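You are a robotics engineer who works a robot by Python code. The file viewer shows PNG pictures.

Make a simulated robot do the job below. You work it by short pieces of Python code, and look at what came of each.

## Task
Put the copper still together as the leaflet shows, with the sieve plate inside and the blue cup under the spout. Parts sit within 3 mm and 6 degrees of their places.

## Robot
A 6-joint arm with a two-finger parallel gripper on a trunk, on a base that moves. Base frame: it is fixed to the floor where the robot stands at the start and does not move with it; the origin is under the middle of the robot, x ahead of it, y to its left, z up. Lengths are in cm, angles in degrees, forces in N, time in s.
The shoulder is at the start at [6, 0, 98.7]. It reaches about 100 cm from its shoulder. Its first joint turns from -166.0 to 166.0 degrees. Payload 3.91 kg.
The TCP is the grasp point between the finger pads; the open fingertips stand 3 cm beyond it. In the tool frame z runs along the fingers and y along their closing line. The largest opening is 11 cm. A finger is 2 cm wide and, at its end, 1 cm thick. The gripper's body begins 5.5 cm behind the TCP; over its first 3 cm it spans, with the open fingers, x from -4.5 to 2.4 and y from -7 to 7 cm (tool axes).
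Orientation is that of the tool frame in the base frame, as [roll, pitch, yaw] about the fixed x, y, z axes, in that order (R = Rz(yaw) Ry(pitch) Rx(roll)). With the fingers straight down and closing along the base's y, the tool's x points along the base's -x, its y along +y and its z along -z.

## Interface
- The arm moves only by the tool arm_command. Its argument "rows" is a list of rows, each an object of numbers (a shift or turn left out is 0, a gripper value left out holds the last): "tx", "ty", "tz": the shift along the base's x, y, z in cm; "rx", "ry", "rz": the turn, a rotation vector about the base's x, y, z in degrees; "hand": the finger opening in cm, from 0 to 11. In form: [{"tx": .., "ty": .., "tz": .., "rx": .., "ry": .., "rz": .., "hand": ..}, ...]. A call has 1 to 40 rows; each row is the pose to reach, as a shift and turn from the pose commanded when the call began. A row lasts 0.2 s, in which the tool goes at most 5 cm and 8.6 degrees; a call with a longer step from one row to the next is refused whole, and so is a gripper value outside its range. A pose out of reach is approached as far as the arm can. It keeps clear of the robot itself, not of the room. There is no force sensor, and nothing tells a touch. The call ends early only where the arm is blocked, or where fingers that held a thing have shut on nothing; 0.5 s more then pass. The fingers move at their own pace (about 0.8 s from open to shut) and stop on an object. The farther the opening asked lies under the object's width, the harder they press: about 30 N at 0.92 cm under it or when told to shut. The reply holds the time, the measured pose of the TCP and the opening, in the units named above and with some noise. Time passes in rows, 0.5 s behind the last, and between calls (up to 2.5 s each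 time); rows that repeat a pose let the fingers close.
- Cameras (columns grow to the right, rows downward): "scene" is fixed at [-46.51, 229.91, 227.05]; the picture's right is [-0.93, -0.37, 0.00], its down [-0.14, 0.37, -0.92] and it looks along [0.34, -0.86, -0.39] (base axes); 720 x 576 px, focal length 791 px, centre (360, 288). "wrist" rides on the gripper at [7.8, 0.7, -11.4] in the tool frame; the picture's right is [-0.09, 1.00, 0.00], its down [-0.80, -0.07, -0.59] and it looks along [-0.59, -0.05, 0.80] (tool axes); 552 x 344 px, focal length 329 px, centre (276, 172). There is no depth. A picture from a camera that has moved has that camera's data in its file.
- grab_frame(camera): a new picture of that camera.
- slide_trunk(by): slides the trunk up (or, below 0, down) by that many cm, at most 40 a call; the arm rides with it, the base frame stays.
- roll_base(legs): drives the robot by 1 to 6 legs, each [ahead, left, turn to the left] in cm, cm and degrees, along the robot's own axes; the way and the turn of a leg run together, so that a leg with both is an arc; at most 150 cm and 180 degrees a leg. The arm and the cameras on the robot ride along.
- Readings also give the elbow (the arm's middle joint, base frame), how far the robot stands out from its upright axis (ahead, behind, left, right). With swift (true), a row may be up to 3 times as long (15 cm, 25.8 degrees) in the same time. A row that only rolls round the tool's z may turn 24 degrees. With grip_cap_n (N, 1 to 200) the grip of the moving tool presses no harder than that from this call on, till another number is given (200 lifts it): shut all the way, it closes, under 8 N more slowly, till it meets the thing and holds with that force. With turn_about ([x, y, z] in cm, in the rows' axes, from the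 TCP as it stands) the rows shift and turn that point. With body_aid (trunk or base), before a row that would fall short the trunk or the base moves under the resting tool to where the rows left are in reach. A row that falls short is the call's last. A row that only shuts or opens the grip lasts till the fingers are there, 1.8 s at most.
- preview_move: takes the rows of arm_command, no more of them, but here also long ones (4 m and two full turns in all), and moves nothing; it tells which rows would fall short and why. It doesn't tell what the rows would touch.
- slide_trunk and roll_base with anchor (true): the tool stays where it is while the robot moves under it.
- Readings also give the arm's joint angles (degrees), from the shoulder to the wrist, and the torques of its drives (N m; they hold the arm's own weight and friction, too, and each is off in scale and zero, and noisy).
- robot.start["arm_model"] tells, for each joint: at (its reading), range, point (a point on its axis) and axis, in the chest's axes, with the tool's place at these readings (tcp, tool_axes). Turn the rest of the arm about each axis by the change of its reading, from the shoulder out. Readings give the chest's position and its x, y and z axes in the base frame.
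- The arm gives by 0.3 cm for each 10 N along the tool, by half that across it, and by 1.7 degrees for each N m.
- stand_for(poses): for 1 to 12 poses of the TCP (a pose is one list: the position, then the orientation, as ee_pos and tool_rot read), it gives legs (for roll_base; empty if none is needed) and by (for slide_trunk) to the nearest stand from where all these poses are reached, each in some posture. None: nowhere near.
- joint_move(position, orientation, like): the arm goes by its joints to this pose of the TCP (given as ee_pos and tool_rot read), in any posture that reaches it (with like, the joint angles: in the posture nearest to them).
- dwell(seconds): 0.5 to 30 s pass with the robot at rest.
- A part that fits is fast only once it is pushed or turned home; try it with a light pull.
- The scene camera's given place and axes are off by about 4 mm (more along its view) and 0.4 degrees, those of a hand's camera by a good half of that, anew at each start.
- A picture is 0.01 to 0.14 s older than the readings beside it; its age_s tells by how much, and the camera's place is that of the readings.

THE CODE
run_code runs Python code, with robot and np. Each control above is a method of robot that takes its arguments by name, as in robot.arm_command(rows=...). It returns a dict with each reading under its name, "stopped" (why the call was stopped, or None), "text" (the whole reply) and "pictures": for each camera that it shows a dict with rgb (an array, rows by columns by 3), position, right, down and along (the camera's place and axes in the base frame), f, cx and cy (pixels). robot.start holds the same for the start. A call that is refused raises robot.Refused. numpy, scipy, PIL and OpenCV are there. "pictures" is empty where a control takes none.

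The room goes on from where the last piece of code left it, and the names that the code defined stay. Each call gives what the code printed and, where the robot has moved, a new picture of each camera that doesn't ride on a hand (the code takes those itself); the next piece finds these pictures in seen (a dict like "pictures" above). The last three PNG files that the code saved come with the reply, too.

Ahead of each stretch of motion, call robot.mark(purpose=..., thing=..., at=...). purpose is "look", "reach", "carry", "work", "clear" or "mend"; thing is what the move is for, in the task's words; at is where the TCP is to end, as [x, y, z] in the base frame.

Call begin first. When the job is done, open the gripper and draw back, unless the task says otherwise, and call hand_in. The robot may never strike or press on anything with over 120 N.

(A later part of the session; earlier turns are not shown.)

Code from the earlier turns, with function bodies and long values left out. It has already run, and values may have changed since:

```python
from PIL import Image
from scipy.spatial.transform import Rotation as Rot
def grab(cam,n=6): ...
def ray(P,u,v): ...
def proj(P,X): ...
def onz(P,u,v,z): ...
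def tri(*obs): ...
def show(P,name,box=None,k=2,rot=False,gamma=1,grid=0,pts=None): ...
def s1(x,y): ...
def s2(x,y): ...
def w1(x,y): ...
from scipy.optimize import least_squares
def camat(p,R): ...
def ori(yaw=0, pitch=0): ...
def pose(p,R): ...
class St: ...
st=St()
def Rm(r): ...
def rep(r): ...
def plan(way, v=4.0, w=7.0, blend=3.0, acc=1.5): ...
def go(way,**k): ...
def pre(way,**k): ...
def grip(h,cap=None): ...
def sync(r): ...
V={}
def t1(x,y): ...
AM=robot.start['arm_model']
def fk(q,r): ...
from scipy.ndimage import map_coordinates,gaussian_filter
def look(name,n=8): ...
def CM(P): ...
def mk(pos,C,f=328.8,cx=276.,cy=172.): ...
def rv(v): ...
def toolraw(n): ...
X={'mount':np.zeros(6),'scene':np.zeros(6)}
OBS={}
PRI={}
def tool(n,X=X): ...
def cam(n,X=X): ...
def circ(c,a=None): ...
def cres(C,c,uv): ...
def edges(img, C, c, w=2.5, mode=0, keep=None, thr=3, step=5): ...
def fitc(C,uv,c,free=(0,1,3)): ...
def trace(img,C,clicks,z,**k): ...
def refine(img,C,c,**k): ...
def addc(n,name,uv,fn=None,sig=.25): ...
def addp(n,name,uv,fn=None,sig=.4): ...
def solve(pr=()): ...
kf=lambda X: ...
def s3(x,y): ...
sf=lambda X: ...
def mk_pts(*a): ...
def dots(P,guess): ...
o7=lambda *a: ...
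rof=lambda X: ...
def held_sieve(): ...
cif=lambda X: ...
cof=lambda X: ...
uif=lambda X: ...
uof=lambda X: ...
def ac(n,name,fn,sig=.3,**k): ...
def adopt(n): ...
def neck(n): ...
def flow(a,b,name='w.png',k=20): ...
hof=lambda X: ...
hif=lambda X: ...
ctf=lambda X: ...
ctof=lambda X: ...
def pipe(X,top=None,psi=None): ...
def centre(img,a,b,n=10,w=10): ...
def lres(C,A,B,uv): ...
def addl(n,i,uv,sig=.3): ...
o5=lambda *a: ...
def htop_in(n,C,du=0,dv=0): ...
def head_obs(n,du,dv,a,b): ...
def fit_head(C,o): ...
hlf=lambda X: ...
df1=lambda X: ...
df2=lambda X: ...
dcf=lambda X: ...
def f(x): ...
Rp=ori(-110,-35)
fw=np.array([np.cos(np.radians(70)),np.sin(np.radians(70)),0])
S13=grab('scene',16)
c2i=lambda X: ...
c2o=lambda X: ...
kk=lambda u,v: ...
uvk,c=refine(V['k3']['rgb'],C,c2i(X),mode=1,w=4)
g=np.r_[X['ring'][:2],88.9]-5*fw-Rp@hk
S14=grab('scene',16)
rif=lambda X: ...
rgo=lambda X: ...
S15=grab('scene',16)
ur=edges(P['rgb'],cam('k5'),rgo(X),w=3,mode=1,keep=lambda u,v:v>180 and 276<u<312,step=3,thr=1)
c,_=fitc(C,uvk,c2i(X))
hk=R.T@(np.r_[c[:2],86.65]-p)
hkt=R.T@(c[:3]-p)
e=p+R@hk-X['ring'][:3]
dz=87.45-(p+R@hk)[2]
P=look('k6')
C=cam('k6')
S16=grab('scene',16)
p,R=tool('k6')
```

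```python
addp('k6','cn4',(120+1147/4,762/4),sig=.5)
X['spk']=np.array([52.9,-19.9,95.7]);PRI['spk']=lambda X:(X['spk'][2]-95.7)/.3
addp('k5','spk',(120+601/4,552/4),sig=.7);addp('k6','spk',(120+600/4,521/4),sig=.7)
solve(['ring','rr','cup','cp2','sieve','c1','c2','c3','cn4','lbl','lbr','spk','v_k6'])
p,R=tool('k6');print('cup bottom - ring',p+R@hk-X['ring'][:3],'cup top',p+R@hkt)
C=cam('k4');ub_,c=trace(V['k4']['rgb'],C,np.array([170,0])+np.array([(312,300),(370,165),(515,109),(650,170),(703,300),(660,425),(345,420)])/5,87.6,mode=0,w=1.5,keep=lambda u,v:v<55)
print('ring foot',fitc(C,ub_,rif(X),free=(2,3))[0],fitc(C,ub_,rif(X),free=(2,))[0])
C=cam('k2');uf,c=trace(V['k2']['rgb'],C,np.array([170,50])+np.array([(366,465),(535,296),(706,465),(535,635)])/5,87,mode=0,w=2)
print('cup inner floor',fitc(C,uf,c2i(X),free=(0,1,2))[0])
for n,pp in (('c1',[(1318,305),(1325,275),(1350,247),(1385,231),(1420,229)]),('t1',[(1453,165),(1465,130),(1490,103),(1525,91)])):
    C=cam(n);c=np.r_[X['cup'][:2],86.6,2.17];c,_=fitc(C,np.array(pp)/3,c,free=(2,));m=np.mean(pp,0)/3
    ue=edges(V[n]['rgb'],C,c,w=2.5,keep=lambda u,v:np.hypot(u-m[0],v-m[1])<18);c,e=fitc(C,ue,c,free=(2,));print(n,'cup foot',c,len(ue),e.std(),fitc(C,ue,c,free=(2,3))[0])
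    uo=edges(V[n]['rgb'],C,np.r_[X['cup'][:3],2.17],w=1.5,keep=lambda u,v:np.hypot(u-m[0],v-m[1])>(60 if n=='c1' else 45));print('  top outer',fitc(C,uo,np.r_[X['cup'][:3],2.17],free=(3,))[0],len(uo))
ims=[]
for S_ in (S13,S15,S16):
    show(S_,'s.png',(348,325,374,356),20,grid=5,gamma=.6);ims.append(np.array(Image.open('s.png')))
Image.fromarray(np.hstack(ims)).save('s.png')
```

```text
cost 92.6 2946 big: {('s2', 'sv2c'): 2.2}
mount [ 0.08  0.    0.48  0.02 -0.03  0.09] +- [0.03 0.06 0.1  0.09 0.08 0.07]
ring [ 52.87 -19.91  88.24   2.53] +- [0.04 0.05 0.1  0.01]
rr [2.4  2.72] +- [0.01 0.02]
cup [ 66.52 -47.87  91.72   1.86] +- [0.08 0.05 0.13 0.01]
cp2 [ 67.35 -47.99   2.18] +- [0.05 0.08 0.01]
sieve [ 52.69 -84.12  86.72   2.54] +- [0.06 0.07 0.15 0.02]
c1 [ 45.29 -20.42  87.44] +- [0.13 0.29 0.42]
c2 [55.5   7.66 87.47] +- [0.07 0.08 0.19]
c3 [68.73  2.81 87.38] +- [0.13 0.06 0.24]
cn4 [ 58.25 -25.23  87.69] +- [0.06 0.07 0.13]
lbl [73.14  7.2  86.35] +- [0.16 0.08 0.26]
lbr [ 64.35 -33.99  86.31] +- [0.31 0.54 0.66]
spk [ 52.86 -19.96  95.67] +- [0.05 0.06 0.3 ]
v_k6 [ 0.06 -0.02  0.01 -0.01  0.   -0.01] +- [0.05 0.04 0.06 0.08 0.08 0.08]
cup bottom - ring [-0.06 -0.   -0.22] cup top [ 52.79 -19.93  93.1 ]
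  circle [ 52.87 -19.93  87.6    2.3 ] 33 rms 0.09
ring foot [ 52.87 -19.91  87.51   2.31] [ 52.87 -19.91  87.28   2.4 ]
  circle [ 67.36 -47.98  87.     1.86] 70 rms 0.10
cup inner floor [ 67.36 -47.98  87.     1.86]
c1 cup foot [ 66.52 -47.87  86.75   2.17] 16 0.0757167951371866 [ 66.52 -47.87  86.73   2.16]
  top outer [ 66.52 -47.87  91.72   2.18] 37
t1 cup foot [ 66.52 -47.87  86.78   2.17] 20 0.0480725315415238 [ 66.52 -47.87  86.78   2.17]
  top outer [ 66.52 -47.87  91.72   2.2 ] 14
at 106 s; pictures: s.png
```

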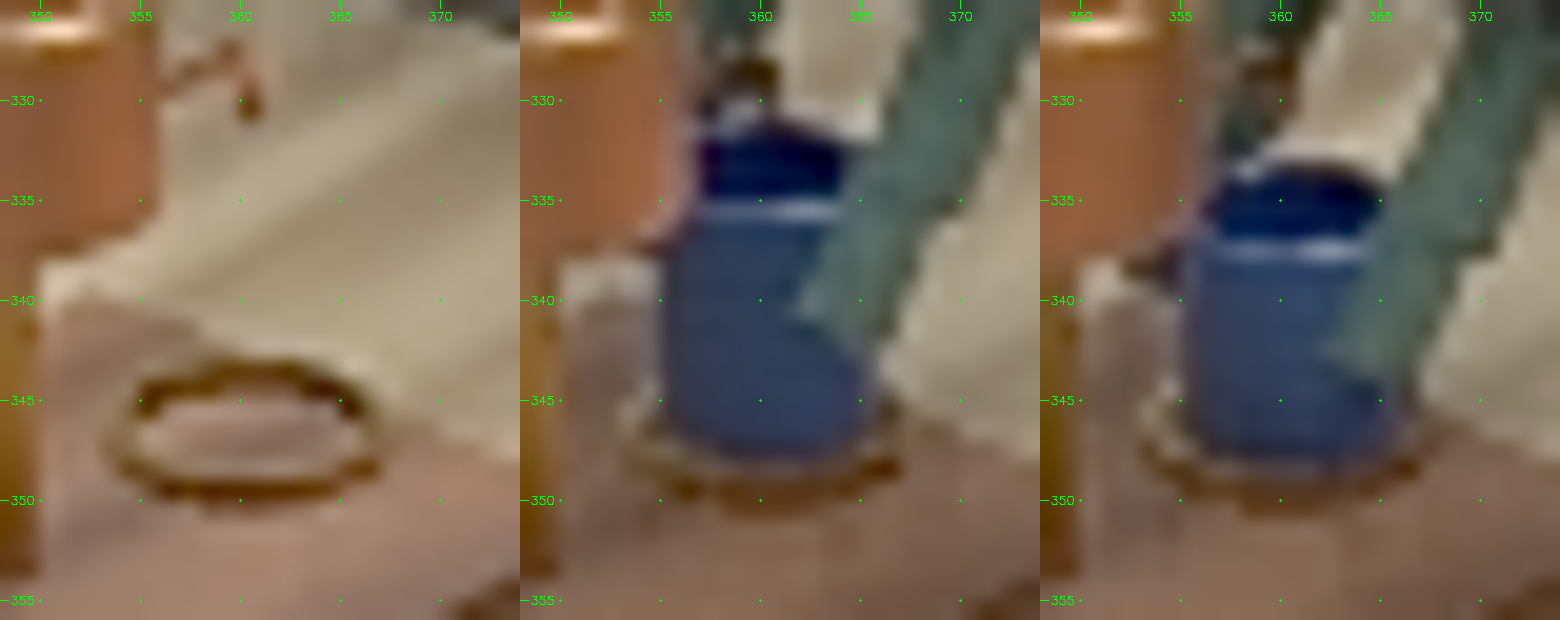

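```python
def axes(r):
    q=r['joint angles'];M=np.eye(3);t=np.zeros(3);out=[];Cc=np.array(r['chest axes']).T
    for i in range(7):
        a=np.array(AM['axis'][i])
        if not a.any(): continue
        a=a/np.linalg.norm(a);c=np.array(AM['point'][i]);out.append((np.array(r['chest position'])+Cc@(M@c+t),Cc@M@a))
        Mi=rv(a*(q[i]-AM['at'][i]));t=t+M@(c-Mi@c);M=M@Mi
    return out
r5,r6=V['k5']['r'],V['k6']['r'];ix=[0,1,3,4,5,6];dt=np.array(r6['joint torques'])[ix]-(np.array(r5['joint torques'])[ix]*.7+.3*np.array(V['k4']['r']['joint torques'])[ix])+[0,.7,0,0,0,0]
A=axes(r6);pf,Rf=fk(r6['joint angles'],r6);cb_=pf+Rf@hk
def f(x): return (np.array([a@np.cross(cb_+[x[3],x[4],0]-c,x[:3])/100 for c,a in A])+dt)/[.5,.7,.4,.08,.08,.05]
o=least_squares(f,[0,0,15,0,0]);print(dt,o.x,np.sqrt(np.diag(np.linalg.inv(o.jac.T@o.jac))),o.fun)
for n in('k2','k3','k4','k5','k6'):
    a,b=fk(V[n]['r']['joint angles'],V[n]['r']);print(n,a,tool(n)[0],Rot.from_matrix(b@V[n]['cR'].T).as_rotvec(degrees=True),Rot.from_matrix(tool(n)[1]@V[n]['cR'].T).as_rotvec(degrees=True))
# board width from the side edges, in the near views and in the far one
def edge_u(n,u,v,w=4):
    im=gaussian_filter(V[n]['rgb'],(2,.6,0));s=np.arange(u-w,u+w,.05);ch=im[...,1]/im[...,0]
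    y=map_coordinates(ch,[0*s+v-.5,s],order=3)-map_coordinates(ch,[0*s+v-.5,s-1],order=3);return s[abs(y).argmax()]
rt=np.array([fw[1],-fw[0],0])
for z in (87.3,87.6,87.9):
    o_=[]
    for n,ul,ur in (('k5',157.5,393),('k6',153,399.5)):
        a=onz(cam(n),edge_u(n,ul,50),50,z);b=onz(cam(n),edge_u(n,ur,50),50,z);o_+=[(b-a)@rt]
    print(z,np.round(o_,2),np.linalg.norm(onz(cam('w0'),1177/4,374/4,z)-onz(cam('w0'),1084/4,675/4,z)),np.linalg.norm(onz(cam('h5'),*o5((985,458))[0],z)-onz(cam('p2'),*o7(1114,856),z)))
C=cam('s3');print('sieve foot',fitc(C,np.array([190,40])+np.array([(490,73),(600,88),(400,87)])/6,np.r_[X['sv2'],86.4,2.6],free=(2,))[0])
show(V['d1'],'w.png',(15,150,95,215),12,grid=10,gamma=.7)
```

```text
[ 0.62  8.05  3.86 -0.81 -0.43 -0.05] [ 0.34  1.35 15.78 -1.2  -2.07] [0.58 1.11 1.28 0.99 2.14] [ 0.07  0.15 -0.19 -0.05  0.1  -0.03]
k2 [ 67.6  -48.89  91.71] [ 67.59 -48.87  91.62] [-0.05  0.17 -0.27] [-0.13  0.13 -0.23]
k3 [ 67.57 -48.89  91.71] [ 67.46 -48.92  91.71] [-0.08 -0.01 -0.2 ] [-0.16 -0.05 -0.22]
k4 [ 51.03 -25.53  93.82] [ 50.98 -25.44  93.74] [ 0.05  0.08 -0.05] [0.09 0.17 0.  ]
k5 [ 52.67 -20.71  93.9 ] [ 52.61 -20.61  93.8 ] [ 0.02  0.11 -0.13] [ 0.02  0.17 -0.03]
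k6 [ 52.42 -20.93  93.07] [ 52.48 -20.77  92.99] [ 0.14 -0.09 -0.13] [ 0.14 -0.1  -0.07]
87.3 [14.09 14.18] 14.021748204973461 14.213589422818636
87.6 [13.88 13.95] 13.929227768974881 13.988570167536428
87.9 [13.67 13.73] 13.836707332976314 13.763721629537118
sieve foot [ 59.48 -83.1   86.28   2.6 ]
at 106 s; pictures: w.png
```

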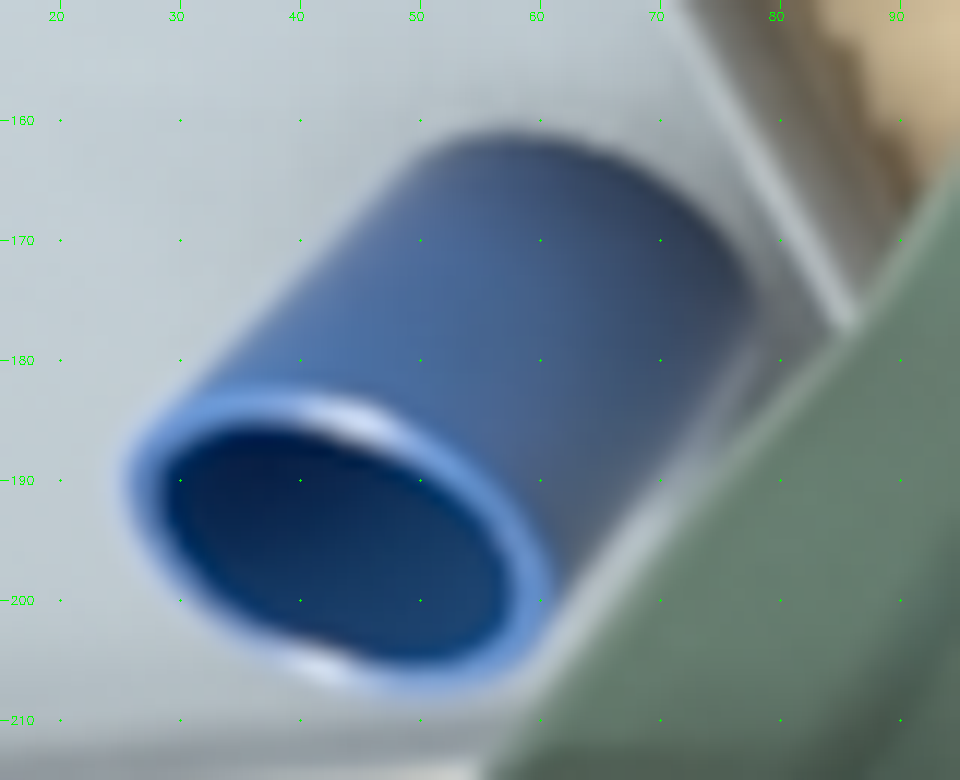

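```python
robot.mark(purpose='clear',thing='blue cup',at=(st.p-13*fw+[0,0,11]).tolist())
r=robot.arm_command(rows=[{'tz':.5},{'tz':.5,'hand':7.}]);st.p=st.p+[0,0,.5];st.h=7.;rep(r)
P=look('k7');C=cam('k7');show(P,'w.png',(120,0,440,230),4,grid=10,pts=np.r_[uvk,proj(C,[X['cn4']]),proj(C,circ(rgo(X)))],gamma=.8)
kk=lambda u,v:not(250<u<282 and v<135)
u7,c=refine(P['rgb'],C,[52.8,-19.93,93.1,1.86],mode=1,w=5,keep=kk);print('top',fitc(C,u7,np.r_[c[:3],X['cup'][3]],free=(0,1,2))[0])
u8,c=refine(P['rgb'],C,[*c[:2],88.4,1.86],mode=0,w=3,keep=kk,thr=2);print('floor',fitc(C,u8,np.r_[c[:3],X['cup'][3]],free=(0,1,2))[0])
```

```text
t 106.5 pos [52.44, -20.73, 92.92] dp [-0.16  0.01 -0.  ] dr [-0.27 -0.16 -0.07] grip 6.95 stop None 
   q [-11.9, 44.5, 0.0, 91.4, 54.0, 36.4, 79.7] tau [-0.52, -22.63, 0.33, -4.63, 0.11, -0.14, 0.15]
  circle [ 52.85 -19.9   93.1    1.86] 62 rms 0.11
top [ 52.85 -19.9   93.09   1.86]
  circle [ 52.86 -19.89  88.4    1.86] 60 rms 0.11
floor [ 52.86 -19.88  88.37   1.86]
at 107 s; pictures: scene, w.png
```

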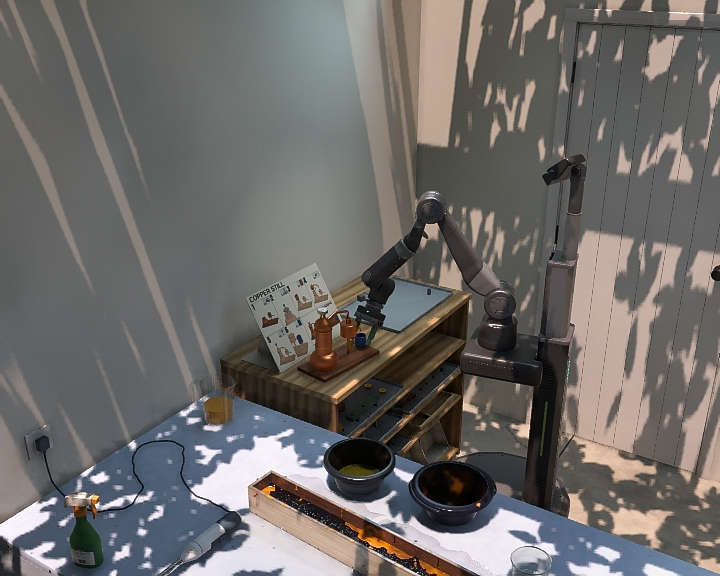

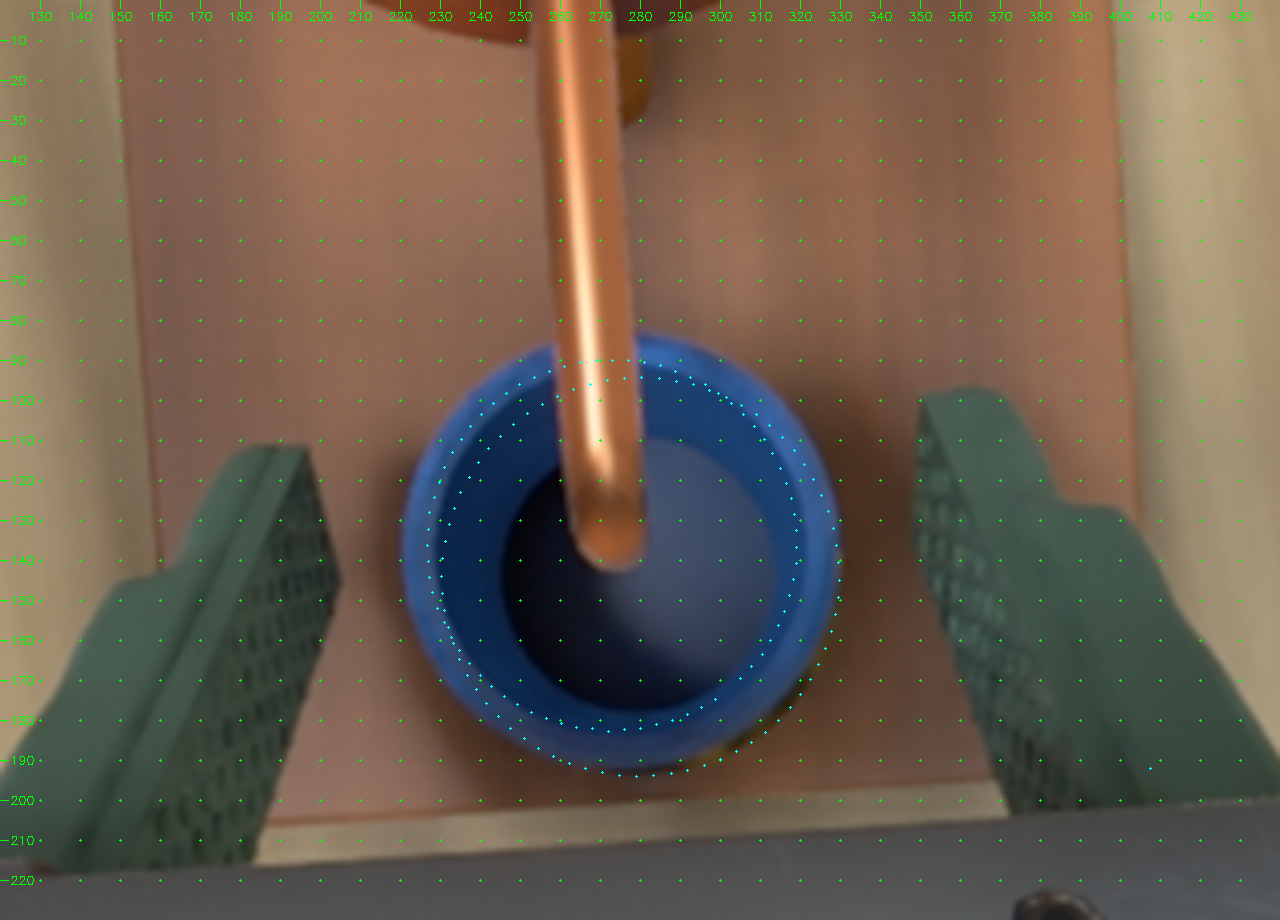

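```python
g=st.p-10*fw+[0,0,17]
robot.mark(purpose='clear',thing='blue cup',at=g.tolist())
r=go([(st.p-5*fw+[0,0,5],None,None),(g,None,None)],v=3.5,acc=1.1)
P=look('z1');C=cam('z1');show(P,'w.png',(180,0,380,130),6,gamma=.8)
S17=grab('scene',16);show(S17,'s.png',(290,295,390,388),11,grid=10,gamma=.8)
kk=lambda u,v:not(258<u<276 and v<30)
u7,c=refine(P['rgb'],C,[52.85,-19.9,93.1,1.86],mode=1,w=4,keep=kk)
u9=edges(P['rgb'],C,rgo(X),w=3,keep=lambda u,v:v>48);print('ring',fitc(C,u9,rgo(X),free=(0,1))[0],len(u9))
print('pot',X['rim'][:2],'column',X['ct'][:2],'head',X['hole'][:2],'dial',onz(cam('m8'),200+523/7,557/7,110.5))
```

```text
t 108.8 pos [48.97, -30.09, 109.93] dp [-0.21  0.05  0.01] dr [-0.27 -0.16 -0.07] grip 6.95 stop None 
   q [-1.4, 22.4, 0.0, 92.7, 39.0, 57.0, 92.2] tau [-0.81, -15.51, 0.66, -7.51, -0.02, -0.24, 0.08]
  circle [ 52.73 -19.97  93.1    1.87] 56 rms 0.20
ring [ 53.13 -19.99  88.24   2.72] 18
pot [59.67 -1.34] column [59.7  -1.45] head [59.81 -1.47] dial [ 59.8   -1.37 110.5 ]
at 109 s; pictures: scene, w.png, s.png
```

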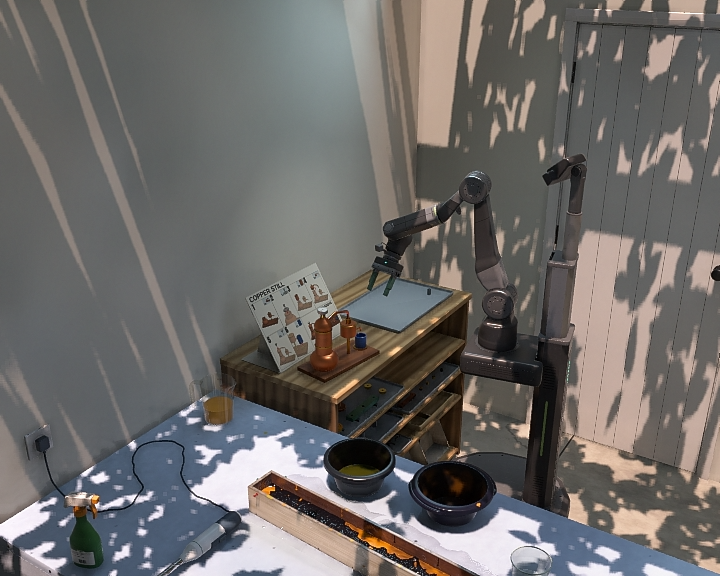

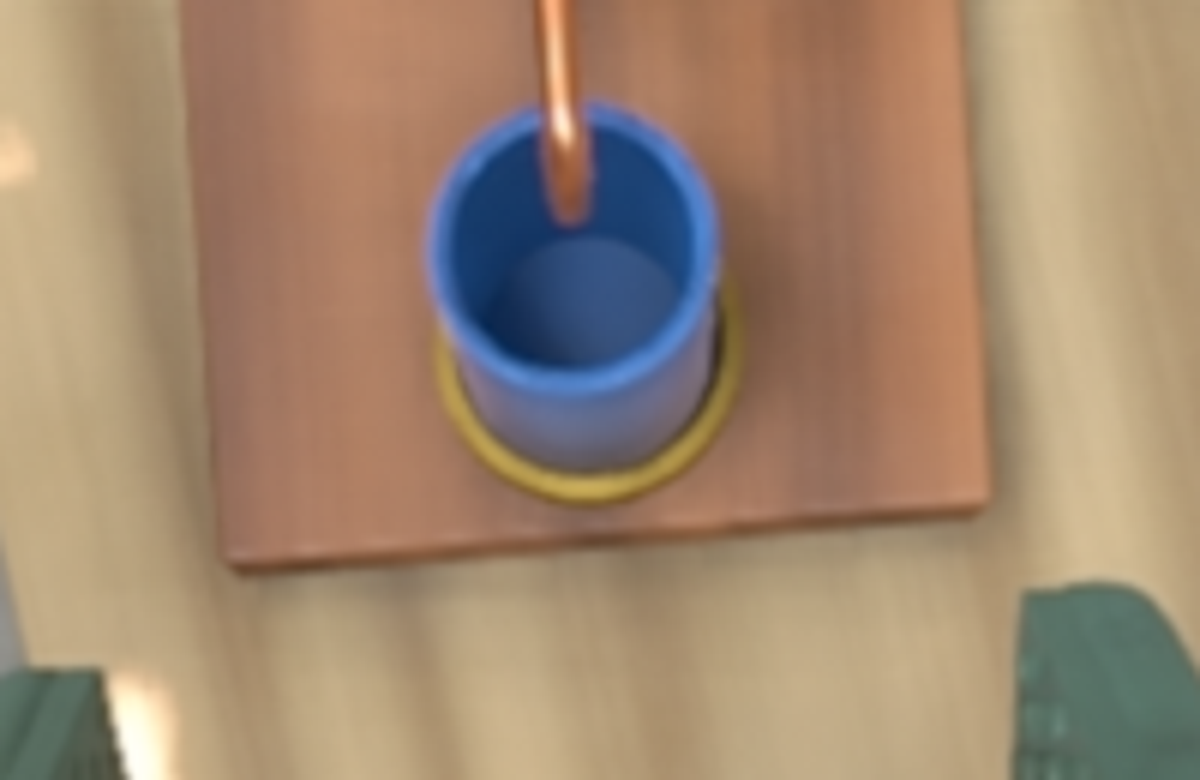

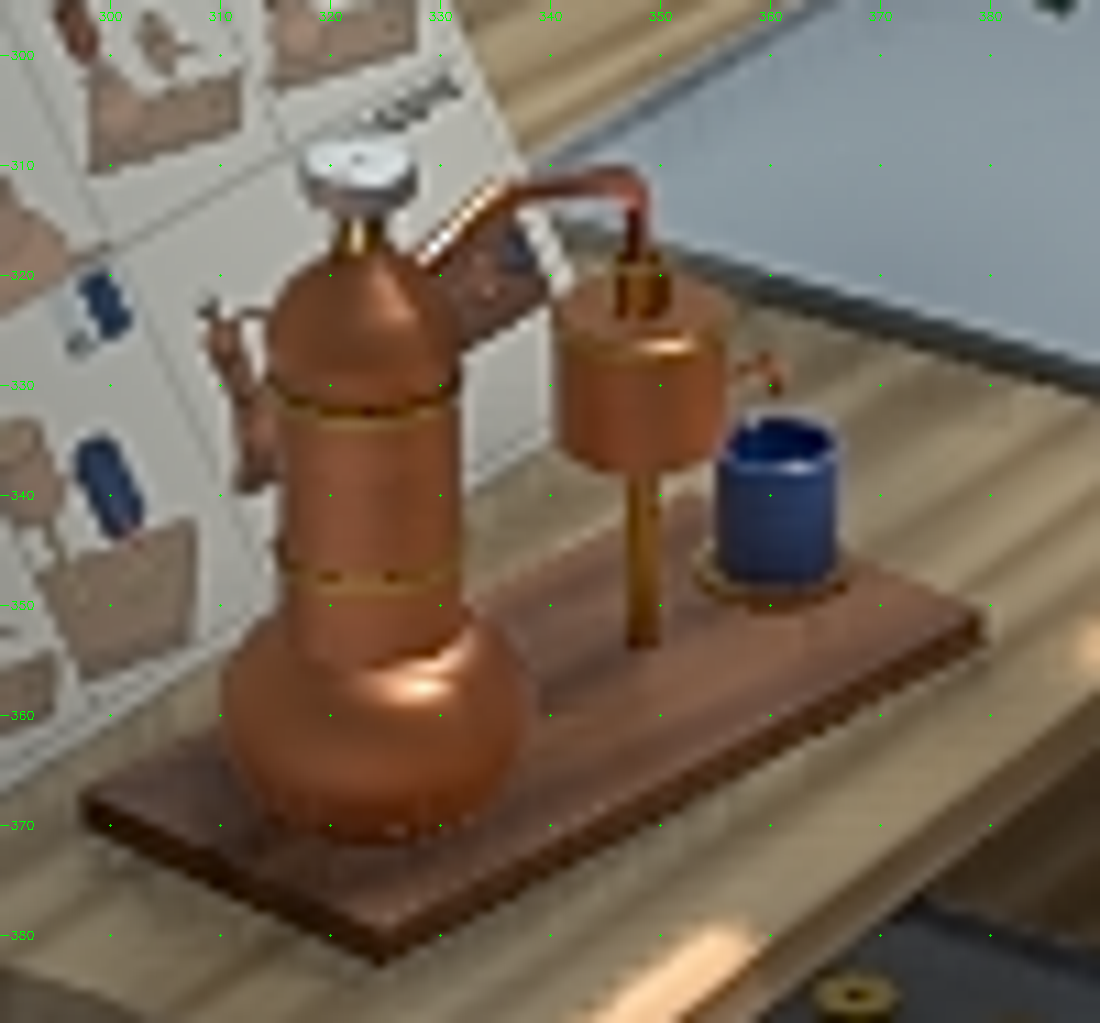

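```python
img=np.repeat((P['rgb'][...,1]-P['rgb'][...,2])[...,None],3,2)
u9=edges(img,C,X['ring'],w=4,mode=2,keep=lambda u,v:v>58);cr,e=fitc(C,u9,X['ring']);print(cr,len(u9),e.std(),'cup - ring',c[:2]-cr[:2])
show(P,'w.png',(235,5,320,95),10,pts=np.r_[u9,u7],gamma=.8)
```

```text
[ 52.83 -19.9   88.24   2.52] 35 0.06782598124464613 cup - ring [-0.1  -0.06]
at 109 s; pictures: w.png
```

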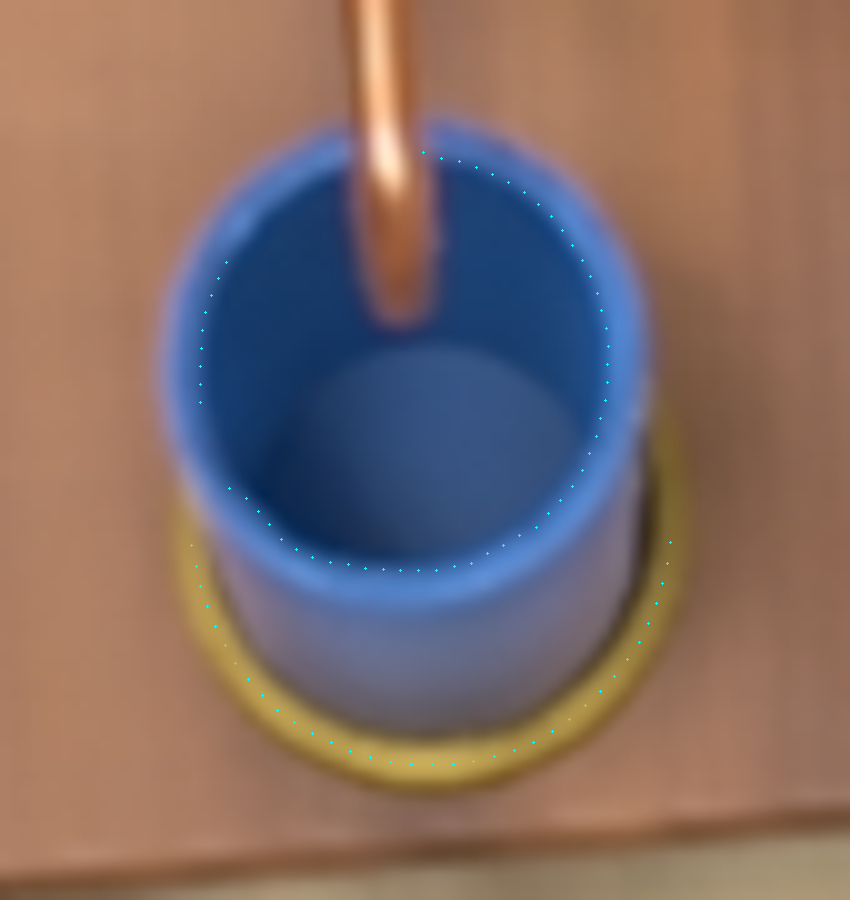

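Request:
hand_in()

```text
Handed in.
```

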